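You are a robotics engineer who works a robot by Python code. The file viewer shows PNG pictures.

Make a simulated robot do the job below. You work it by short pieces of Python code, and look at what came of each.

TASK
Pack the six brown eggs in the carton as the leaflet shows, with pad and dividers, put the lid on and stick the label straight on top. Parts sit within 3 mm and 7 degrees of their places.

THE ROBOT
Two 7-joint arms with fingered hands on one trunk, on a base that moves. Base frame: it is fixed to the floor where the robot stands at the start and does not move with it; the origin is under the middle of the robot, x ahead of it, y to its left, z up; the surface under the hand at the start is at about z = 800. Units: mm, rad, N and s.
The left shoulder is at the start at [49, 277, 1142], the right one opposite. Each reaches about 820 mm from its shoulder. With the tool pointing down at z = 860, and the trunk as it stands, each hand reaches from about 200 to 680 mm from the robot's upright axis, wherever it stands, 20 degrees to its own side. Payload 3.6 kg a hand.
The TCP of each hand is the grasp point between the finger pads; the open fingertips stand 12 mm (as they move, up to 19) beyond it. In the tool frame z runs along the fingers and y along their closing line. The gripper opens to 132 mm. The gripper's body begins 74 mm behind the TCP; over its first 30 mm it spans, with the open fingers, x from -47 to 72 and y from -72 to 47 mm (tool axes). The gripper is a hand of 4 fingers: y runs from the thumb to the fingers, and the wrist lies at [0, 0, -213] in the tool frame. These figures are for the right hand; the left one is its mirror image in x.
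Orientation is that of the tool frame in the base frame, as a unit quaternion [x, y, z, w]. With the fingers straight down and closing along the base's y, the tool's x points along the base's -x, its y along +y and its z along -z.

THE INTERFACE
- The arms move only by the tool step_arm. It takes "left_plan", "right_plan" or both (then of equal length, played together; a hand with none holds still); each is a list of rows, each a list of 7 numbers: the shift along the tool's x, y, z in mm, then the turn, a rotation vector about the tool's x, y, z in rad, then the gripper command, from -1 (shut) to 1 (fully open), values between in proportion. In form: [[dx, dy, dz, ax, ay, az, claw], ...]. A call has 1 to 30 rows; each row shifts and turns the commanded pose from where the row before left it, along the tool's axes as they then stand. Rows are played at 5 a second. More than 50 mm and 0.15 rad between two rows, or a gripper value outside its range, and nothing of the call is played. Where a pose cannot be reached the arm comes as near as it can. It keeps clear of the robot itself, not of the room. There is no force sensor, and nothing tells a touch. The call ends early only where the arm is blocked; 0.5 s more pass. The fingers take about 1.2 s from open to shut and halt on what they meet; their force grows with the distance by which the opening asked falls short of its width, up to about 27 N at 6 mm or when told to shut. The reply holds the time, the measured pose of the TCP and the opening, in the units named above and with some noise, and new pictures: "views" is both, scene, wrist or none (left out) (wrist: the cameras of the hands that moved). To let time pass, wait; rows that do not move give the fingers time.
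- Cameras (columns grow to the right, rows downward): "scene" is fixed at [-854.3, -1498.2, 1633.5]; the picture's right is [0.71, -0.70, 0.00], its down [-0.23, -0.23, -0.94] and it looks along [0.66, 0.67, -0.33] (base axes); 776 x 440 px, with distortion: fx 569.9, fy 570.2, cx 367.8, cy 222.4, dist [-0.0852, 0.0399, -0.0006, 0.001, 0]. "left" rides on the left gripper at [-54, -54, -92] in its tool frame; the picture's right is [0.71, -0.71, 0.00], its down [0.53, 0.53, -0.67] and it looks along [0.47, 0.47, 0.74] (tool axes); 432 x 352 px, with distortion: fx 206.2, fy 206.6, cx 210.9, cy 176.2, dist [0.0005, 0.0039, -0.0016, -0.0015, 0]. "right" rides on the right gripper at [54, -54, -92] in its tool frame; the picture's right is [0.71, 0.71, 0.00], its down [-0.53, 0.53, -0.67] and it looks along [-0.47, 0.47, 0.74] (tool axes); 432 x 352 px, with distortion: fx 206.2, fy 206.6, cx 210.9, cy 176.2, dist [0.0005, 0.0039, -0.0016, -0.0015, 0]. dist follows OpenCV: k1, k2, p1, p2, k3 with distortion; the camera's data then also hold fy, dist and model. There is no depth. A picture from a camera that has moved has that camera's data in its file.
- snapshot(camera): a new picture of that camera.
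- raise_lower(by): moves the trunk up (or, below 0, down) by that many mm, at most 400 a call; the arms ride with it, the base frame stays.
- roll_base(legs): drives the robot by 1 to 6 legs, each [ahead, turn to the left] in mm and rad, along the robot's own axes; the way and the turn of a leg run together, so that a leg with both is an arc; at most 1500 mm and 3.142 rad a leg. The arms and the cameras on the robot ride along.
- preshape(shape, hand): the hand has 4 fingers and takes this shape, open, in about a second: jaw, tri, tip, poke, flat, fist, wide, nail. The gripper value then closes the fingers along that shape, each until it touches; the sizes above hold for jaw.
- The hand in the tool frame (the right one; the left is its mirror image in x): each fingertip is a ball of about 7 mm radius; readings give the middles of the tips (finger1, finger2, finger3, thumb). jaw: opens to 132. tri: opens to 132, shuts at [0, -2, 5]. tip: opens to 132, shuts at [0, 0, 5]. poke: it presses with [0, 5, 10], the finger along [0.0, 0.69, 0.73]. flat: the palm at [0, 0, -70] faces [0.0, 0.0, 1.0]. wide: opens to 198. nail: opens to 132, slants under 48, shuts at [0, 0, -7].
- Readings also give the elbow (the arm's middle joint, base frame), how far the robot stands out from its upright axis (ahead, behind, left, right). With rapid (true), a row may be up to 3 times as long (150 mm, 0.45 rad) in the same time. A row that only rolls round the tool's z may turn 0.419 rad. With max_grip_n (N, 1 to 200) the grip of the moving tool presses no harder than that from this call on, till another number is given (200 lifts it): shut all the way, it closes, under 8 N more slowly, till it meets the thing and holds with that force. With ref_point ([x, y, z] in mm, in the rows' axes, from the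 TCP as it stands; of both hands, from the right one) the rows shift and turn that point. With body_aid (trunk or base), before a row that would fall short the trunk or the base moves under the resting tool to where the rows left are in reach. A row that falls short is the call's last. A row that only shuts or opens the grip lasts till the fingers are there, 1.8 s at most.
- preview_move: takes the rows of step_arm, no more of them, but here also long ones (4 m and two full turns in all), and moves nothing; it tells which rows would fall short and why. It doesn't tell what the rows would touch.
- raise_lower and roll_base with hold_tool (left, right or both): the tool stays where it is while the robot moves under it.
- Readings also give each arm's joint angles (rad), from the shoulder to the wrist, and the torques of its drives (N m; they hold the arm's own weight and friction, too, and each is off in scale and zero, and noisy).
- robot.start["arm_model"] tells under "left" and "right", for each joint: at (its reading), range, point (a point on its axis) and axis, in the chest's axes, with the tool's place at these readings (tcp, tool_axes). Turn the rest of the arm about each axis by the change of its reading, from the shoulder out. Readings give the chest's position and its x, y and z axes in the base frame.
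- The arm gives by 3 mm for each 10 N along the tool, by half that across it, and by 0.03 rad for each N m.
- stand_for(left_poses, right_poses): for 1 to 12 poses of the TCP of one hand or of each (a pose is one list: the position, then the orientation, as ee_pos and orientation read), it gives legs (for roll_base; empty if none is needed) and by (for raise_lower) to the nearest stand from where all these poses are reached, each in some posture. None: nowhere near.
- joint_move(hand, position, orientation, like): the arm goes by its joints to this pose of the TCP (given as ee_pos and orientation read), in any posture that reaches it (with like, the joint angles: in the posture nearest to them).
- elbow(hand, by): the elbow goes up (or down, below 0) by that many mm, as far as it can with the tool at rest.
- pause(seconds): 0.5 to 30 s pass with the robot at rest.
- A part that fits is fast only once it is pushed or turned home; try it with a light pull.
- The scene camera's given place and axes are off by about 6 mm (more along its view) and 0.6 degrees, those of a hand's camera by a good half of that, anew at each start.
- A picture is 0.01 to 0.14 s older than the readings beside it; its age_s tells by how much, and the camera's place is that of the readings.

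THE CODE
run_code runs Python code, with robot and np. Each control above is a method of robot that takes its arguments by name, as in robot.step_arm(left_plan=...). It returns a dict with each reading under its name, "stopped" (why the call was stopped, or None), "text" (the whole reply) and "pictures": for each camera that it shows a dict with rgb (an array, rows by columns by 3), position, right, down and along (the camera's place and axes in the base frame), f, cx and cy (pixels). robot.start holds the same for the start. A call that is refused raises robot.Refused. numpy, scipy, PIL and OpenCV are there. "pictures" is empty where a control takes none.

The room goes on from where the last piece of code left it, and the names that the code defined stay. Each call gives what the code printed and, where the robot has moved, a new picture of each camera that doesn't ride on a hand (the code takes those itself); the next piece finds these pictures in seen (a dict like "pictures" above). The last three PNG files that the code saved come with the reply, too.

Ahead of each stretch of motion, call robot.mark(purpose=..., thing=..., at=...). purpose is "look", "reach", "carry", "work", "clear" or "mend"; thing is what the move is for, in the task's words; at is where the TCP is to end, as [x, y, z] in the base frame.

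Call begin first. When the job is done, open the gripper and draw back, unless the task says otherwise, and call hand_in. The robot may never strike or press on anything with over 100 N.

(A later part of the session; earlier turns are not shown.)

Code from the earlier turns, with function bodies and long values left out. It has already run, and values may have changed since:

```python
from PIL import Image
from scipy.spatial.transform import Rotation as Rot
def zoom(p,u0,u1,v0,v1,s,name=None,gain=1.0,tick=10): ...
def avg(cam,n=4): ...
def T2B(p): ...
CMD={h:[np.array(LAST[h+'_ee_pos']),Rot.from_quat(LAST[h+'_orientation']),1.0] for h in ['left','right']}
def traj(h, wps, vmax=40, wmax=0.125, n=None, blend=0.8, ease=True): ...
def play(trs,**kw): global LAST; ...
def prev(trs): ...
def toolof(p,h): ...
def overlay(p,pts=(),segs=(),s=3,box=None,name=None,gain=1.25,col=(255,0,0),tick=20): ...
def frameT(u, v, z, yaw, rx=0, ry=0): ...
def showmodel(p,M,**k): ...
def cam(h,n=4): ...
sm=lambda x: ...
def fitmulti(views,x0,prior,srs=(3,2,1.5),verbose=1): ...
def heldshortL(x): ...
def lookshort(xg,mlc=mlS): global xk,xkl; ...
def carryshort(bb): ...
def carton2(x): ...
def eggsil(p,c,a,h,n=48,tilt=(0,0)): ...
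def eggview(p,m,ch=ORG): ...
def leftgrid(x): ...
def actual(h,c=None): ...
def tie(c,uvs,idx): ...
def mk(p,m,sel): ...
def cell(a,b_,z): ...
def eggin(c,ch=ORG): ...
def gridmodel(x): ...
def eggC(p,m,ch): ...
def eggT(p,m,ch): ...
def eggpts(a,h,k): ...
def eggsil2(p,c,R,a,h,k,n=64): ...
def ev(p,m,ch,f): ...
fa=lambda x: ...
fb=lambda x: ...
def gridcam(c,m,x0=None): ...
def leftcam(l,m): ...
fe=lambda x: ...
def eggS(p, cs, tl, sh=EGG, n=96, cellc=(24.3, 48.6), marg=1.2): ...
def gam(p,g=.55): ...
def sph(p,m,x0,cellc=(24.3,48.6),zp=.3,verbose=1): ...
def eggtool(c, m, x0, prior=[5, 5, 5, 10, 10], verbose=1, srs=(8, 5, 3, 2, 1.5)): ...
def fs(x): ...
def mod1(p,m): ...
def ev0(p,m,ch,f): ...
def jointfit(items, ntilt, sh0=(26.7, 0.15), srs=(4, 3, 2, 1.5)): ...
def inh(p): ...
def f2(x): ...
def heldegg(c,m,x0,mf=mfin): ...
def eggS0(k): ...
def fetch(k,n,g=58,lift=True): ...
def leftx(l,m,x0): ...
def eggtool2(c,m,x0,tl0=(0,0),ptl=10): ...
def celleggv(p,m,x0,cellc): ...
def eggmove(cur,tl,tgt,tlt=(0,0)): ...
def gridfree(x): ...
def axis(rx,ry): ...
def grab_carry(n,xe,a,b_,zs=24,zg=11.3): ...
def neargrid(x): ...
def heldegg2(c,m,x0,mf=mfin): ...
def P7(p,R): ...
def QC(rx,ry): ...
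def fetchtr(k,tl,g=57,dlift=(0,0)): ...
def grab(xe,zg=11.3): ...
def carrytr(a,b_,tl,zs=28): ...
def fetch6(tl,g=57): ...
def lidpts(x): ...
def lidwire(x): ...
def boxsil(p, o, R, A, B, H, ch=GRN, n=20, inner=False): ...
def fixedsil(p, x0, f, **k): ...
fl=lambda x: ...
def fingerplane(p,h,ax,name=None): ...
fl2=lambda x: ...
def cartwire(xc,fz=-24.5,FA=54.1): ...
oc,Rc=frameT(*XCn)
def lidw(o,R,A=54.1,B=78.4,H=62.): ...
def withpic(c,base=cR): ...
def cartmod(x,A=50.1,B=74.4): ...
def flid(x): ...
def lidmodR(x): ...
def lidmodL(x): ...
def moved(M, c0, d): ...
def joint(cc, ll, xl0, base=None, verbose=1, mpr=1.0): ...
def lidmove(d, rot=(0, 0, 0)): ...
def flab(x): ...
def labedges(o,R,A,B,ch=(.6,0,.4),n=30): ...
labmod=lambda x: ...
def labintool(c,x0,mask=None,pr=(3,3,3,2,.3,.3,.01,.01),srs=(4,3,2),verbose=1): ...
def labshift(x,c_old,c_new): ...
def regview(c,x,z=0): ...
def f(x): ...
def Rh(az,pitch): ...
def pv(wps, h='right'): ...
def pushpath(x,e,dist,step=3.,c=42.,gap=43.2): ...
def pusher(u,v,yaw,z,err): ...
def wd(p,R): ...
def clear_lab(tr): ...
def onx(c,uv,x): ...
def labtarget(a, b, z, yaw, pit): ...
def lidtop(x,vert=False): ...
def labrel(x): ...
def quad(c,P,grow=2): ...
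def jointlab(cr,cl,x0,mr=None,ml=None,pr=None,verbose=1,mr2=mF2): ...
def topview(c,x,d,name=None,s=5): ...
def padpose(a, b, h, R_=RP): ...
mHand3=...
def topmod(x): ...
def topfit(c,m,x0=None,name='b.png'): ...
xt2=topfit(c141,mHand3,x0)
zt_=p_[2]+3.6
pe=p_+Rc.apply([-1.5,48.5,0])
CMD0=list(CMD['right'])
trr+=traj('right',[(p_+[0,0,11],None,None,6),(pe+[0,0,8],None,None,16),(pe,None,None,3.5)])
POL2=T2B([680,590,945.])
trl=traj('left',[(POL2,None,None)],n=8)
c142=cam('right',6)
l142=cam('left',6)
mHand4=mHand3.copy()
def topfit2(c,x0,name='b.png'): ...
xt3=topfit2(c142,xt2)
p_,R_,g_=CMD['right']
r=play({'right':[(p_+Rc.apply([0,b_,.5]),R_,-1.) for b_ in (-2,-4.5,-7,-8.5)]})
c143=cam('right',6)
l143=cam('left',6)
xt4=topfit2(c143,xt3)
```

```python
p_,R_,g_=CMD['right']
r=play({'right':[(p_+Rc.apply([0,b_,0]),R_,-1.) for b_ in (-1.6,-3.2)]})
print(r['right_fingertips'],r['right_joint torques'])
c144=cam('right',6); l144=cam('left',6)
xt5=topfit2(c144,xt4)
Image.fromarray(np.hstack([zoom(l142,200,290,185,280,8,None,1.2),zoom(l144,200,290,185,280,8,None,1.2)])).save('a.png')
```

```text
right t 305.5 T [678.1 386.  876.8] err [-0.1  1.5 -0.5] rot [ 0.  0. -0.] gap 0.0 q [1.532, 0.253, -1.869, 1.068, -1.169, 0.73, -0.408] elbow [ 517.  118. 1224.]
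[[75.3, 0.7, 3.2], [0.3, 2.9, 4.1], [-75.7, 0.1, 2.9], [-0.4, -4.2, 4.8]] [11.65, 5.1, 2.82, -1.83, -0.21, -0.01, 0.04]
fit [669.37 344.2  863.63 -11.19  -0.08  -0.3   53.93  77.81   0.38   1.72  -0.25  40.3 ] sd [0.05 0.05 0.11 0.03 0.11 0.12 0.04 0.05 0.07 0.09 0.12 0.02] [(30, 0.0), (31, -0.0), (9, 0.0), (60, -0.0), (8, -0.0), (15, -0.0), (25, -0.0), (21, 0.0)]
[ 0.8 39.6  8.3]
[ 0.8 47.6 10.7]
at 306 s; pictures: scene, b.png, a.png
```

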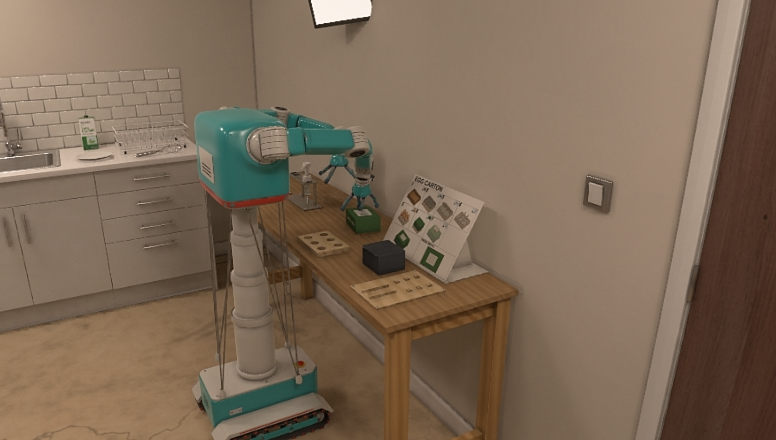

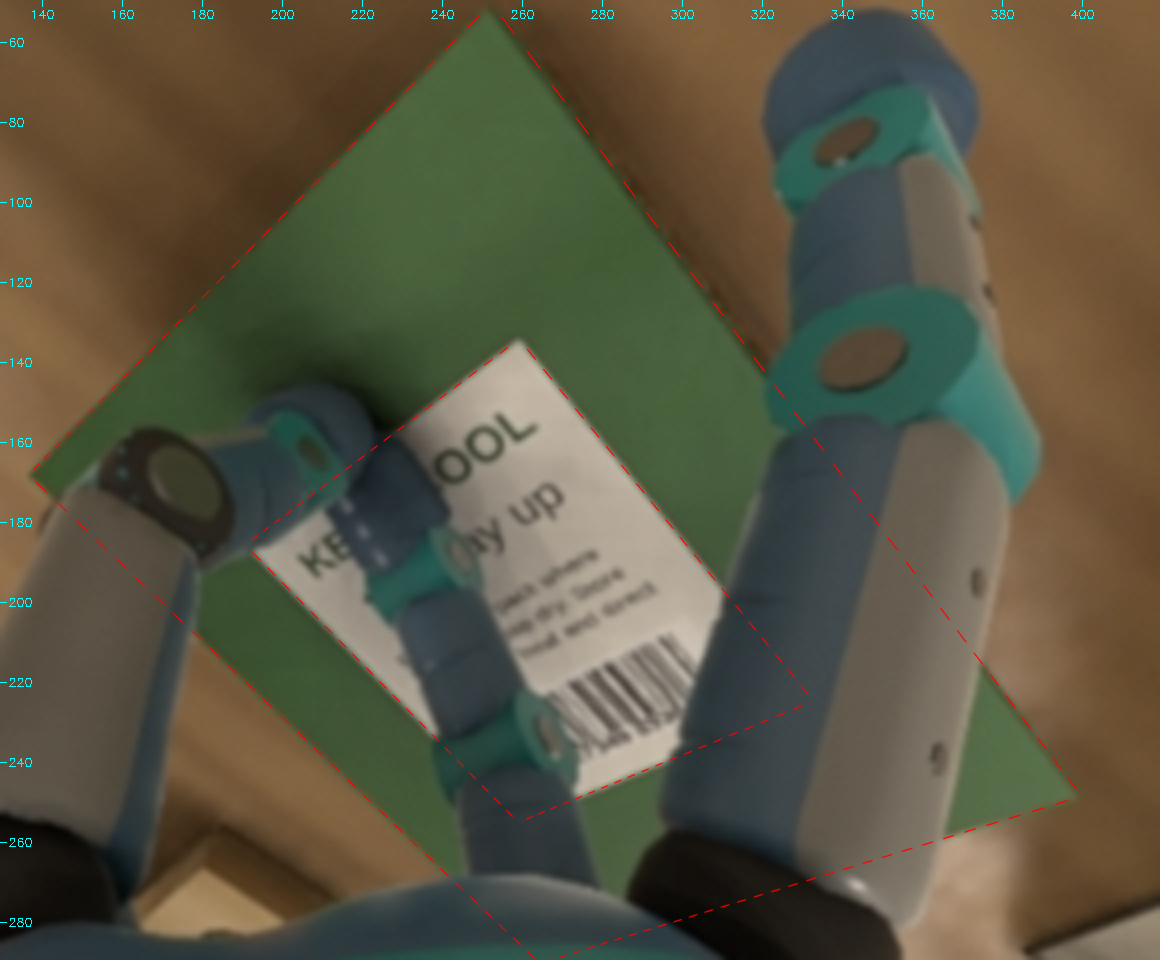

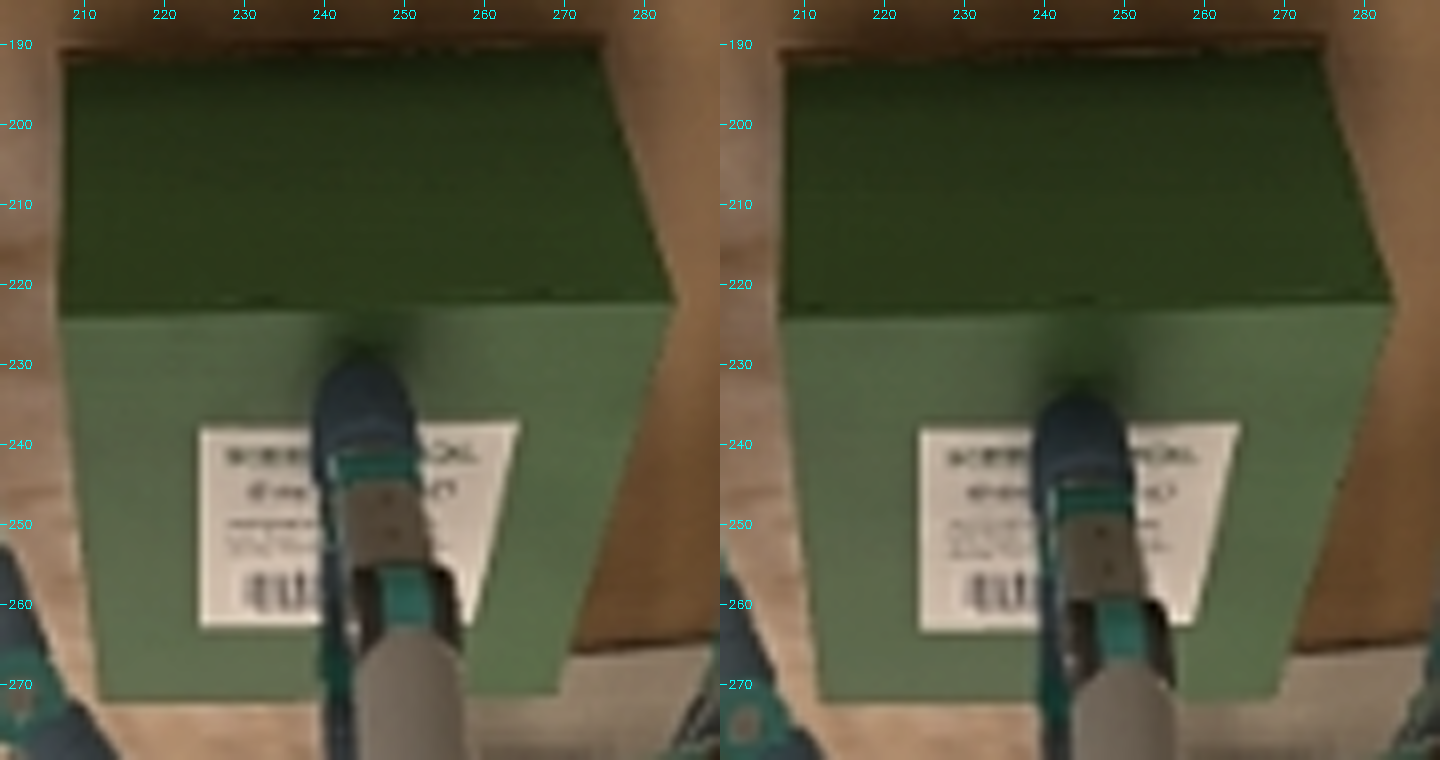

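```python
p_,R_,g_=CMD['right']
PE=T2B([590,235,975.])
robot.mark(purpose='clear',thing='label',at=[float(v) for v in PE])
tr=traj('right',[(p_+[0,0,22],None,None,9),(PE,Rh(70,72),1.)],vmax=30)
prev({'right':tr})
r=play({'right':tr},max_grip_n=200)
c145=cam('right',6); l145=cam('left',6)
zoom(c145,0,432,0,352,2.5,'b.png',1.3)
zoom(l145,180,310,170,290,8,'a.png',1.3)
```

```text
11 every row is in reach
right fingertips at the last pose, as now bent (base frame): [[693.0, 19.0, 970.0], [631.0, 61.0, 969.0], [572.0, 108.0, 970.0], [635.0, 66.0, 970.0]]
right t 308.3 T [590.1 235.7 973.1] err [ 0.1  0.7 -1.9] rot [ 0.  -0.  -0.2] gap 96.0 q [1.895, 0.827, -2.143, 1.976, -1.429, 0.489, 0.133] elbow [ 484.  -24. 1372.]
at 309 s; pictures: scene, b.png, a.png
```

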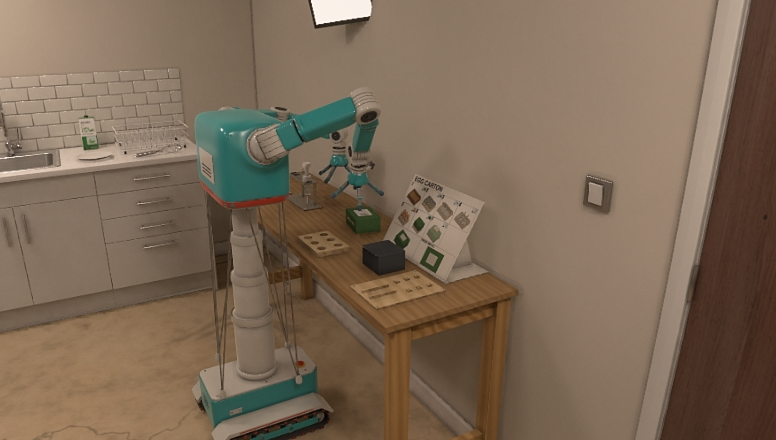

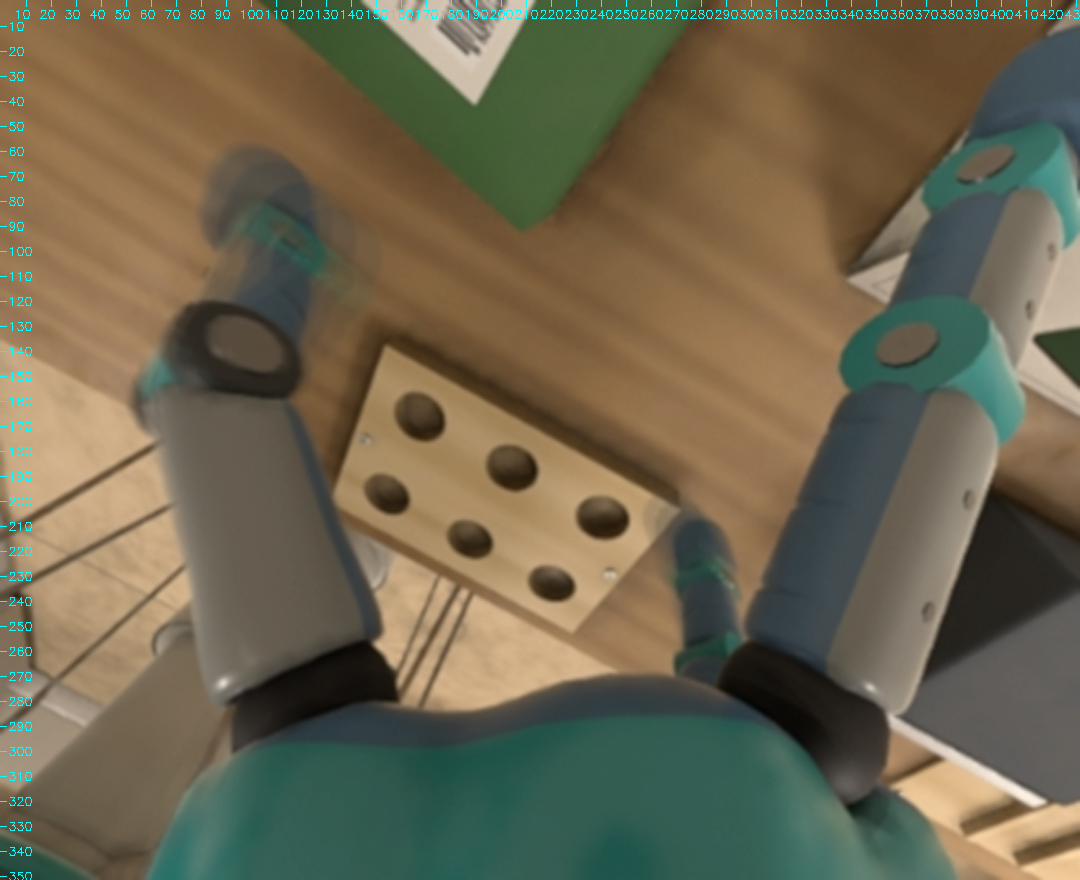

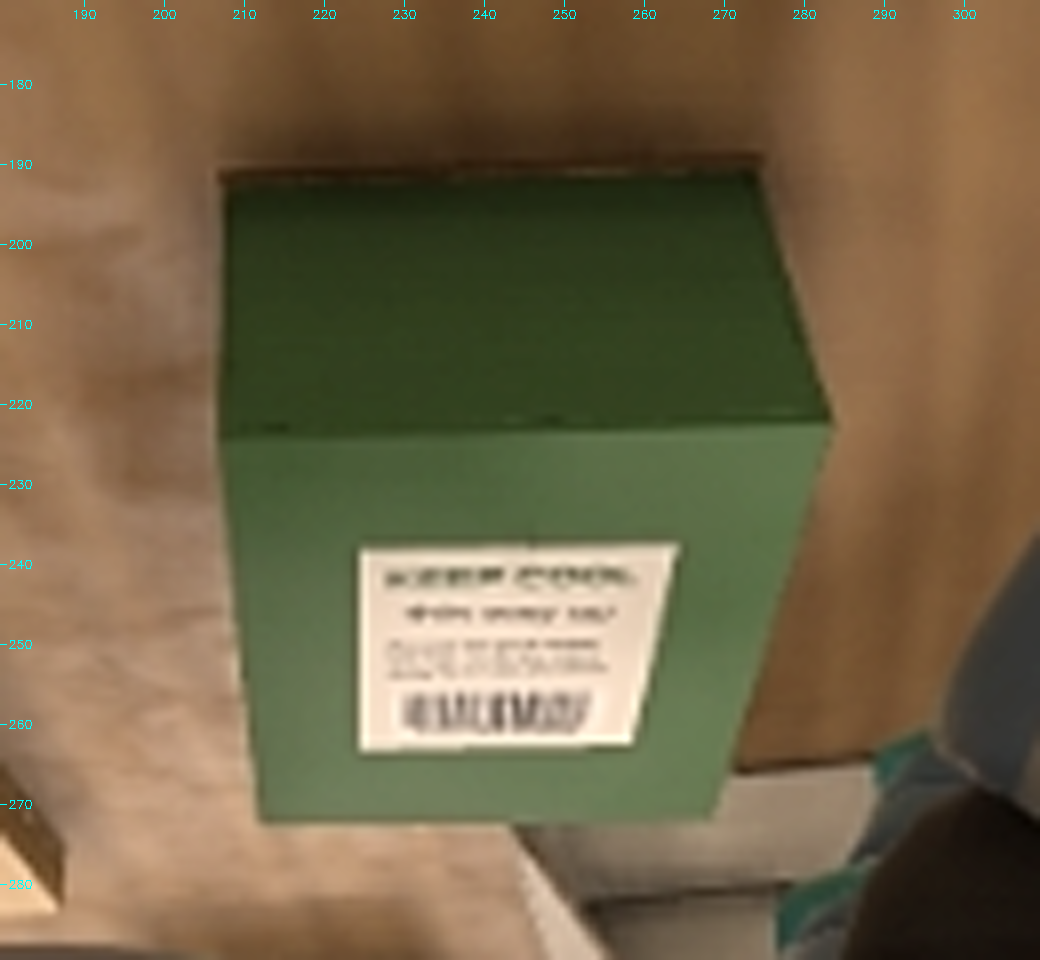

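```python
Sf=avg('scene',6)
s0=robot.start['pictures']['scene']
Image.fromarray(np.vstack([zoom(s0,270,530,150,330,4,None,1.3),zoom(Sf,270,530,150,330,4,None,1.3)])).save('a.png')
c146=cam('right',2); zoom(c146,0,432,0,352,2,'b.png',1.3);
```

```text
at 309 s; pictures: a.png, b.png
```

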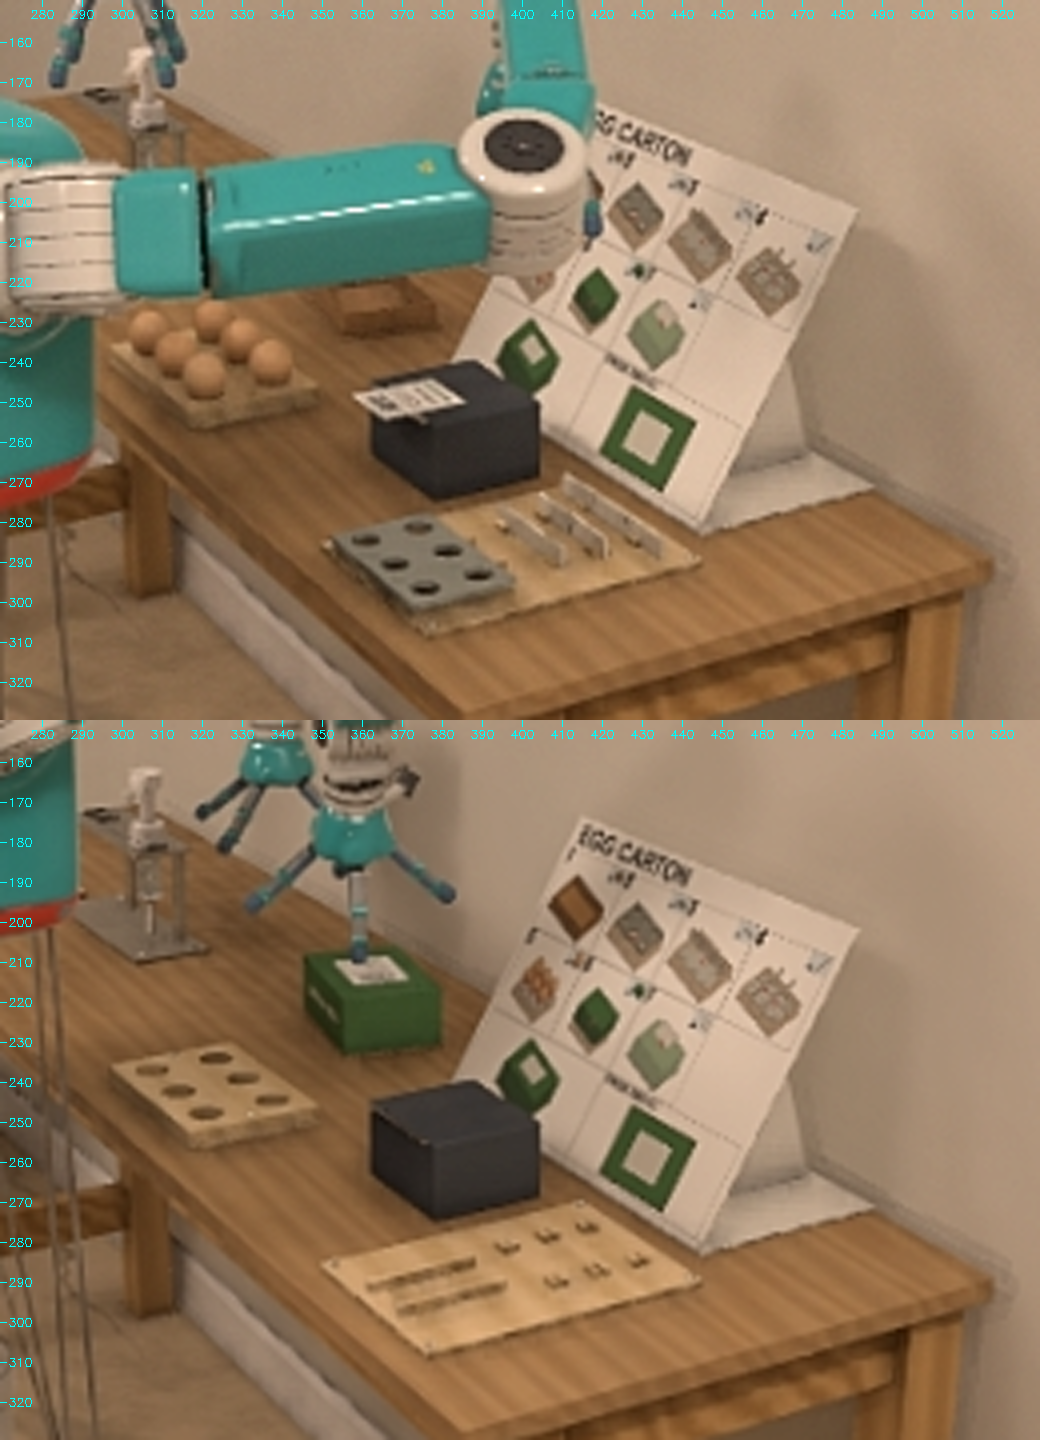

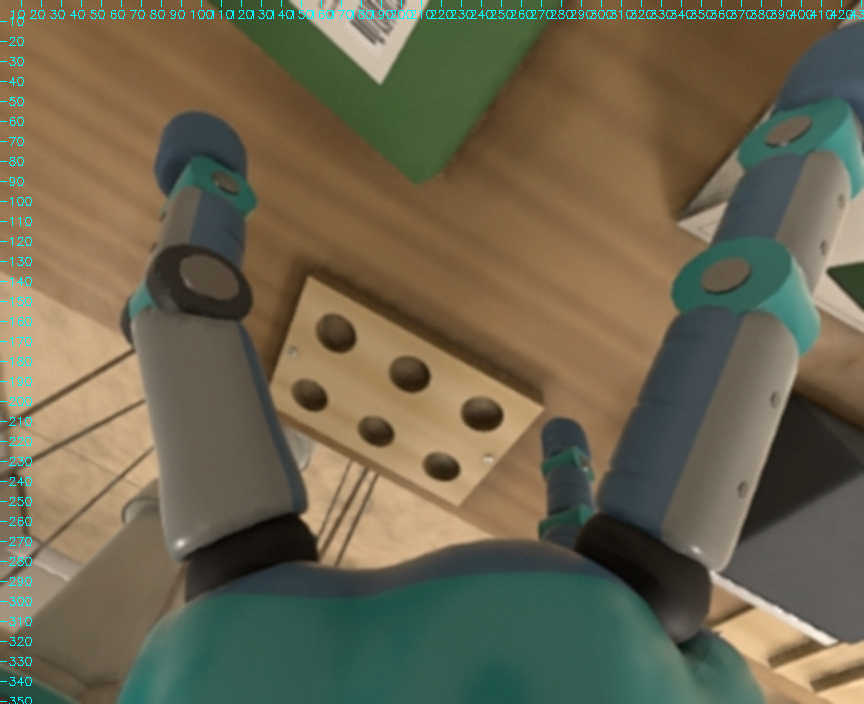

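Request:
hand_in()

```text
Handed in.
```

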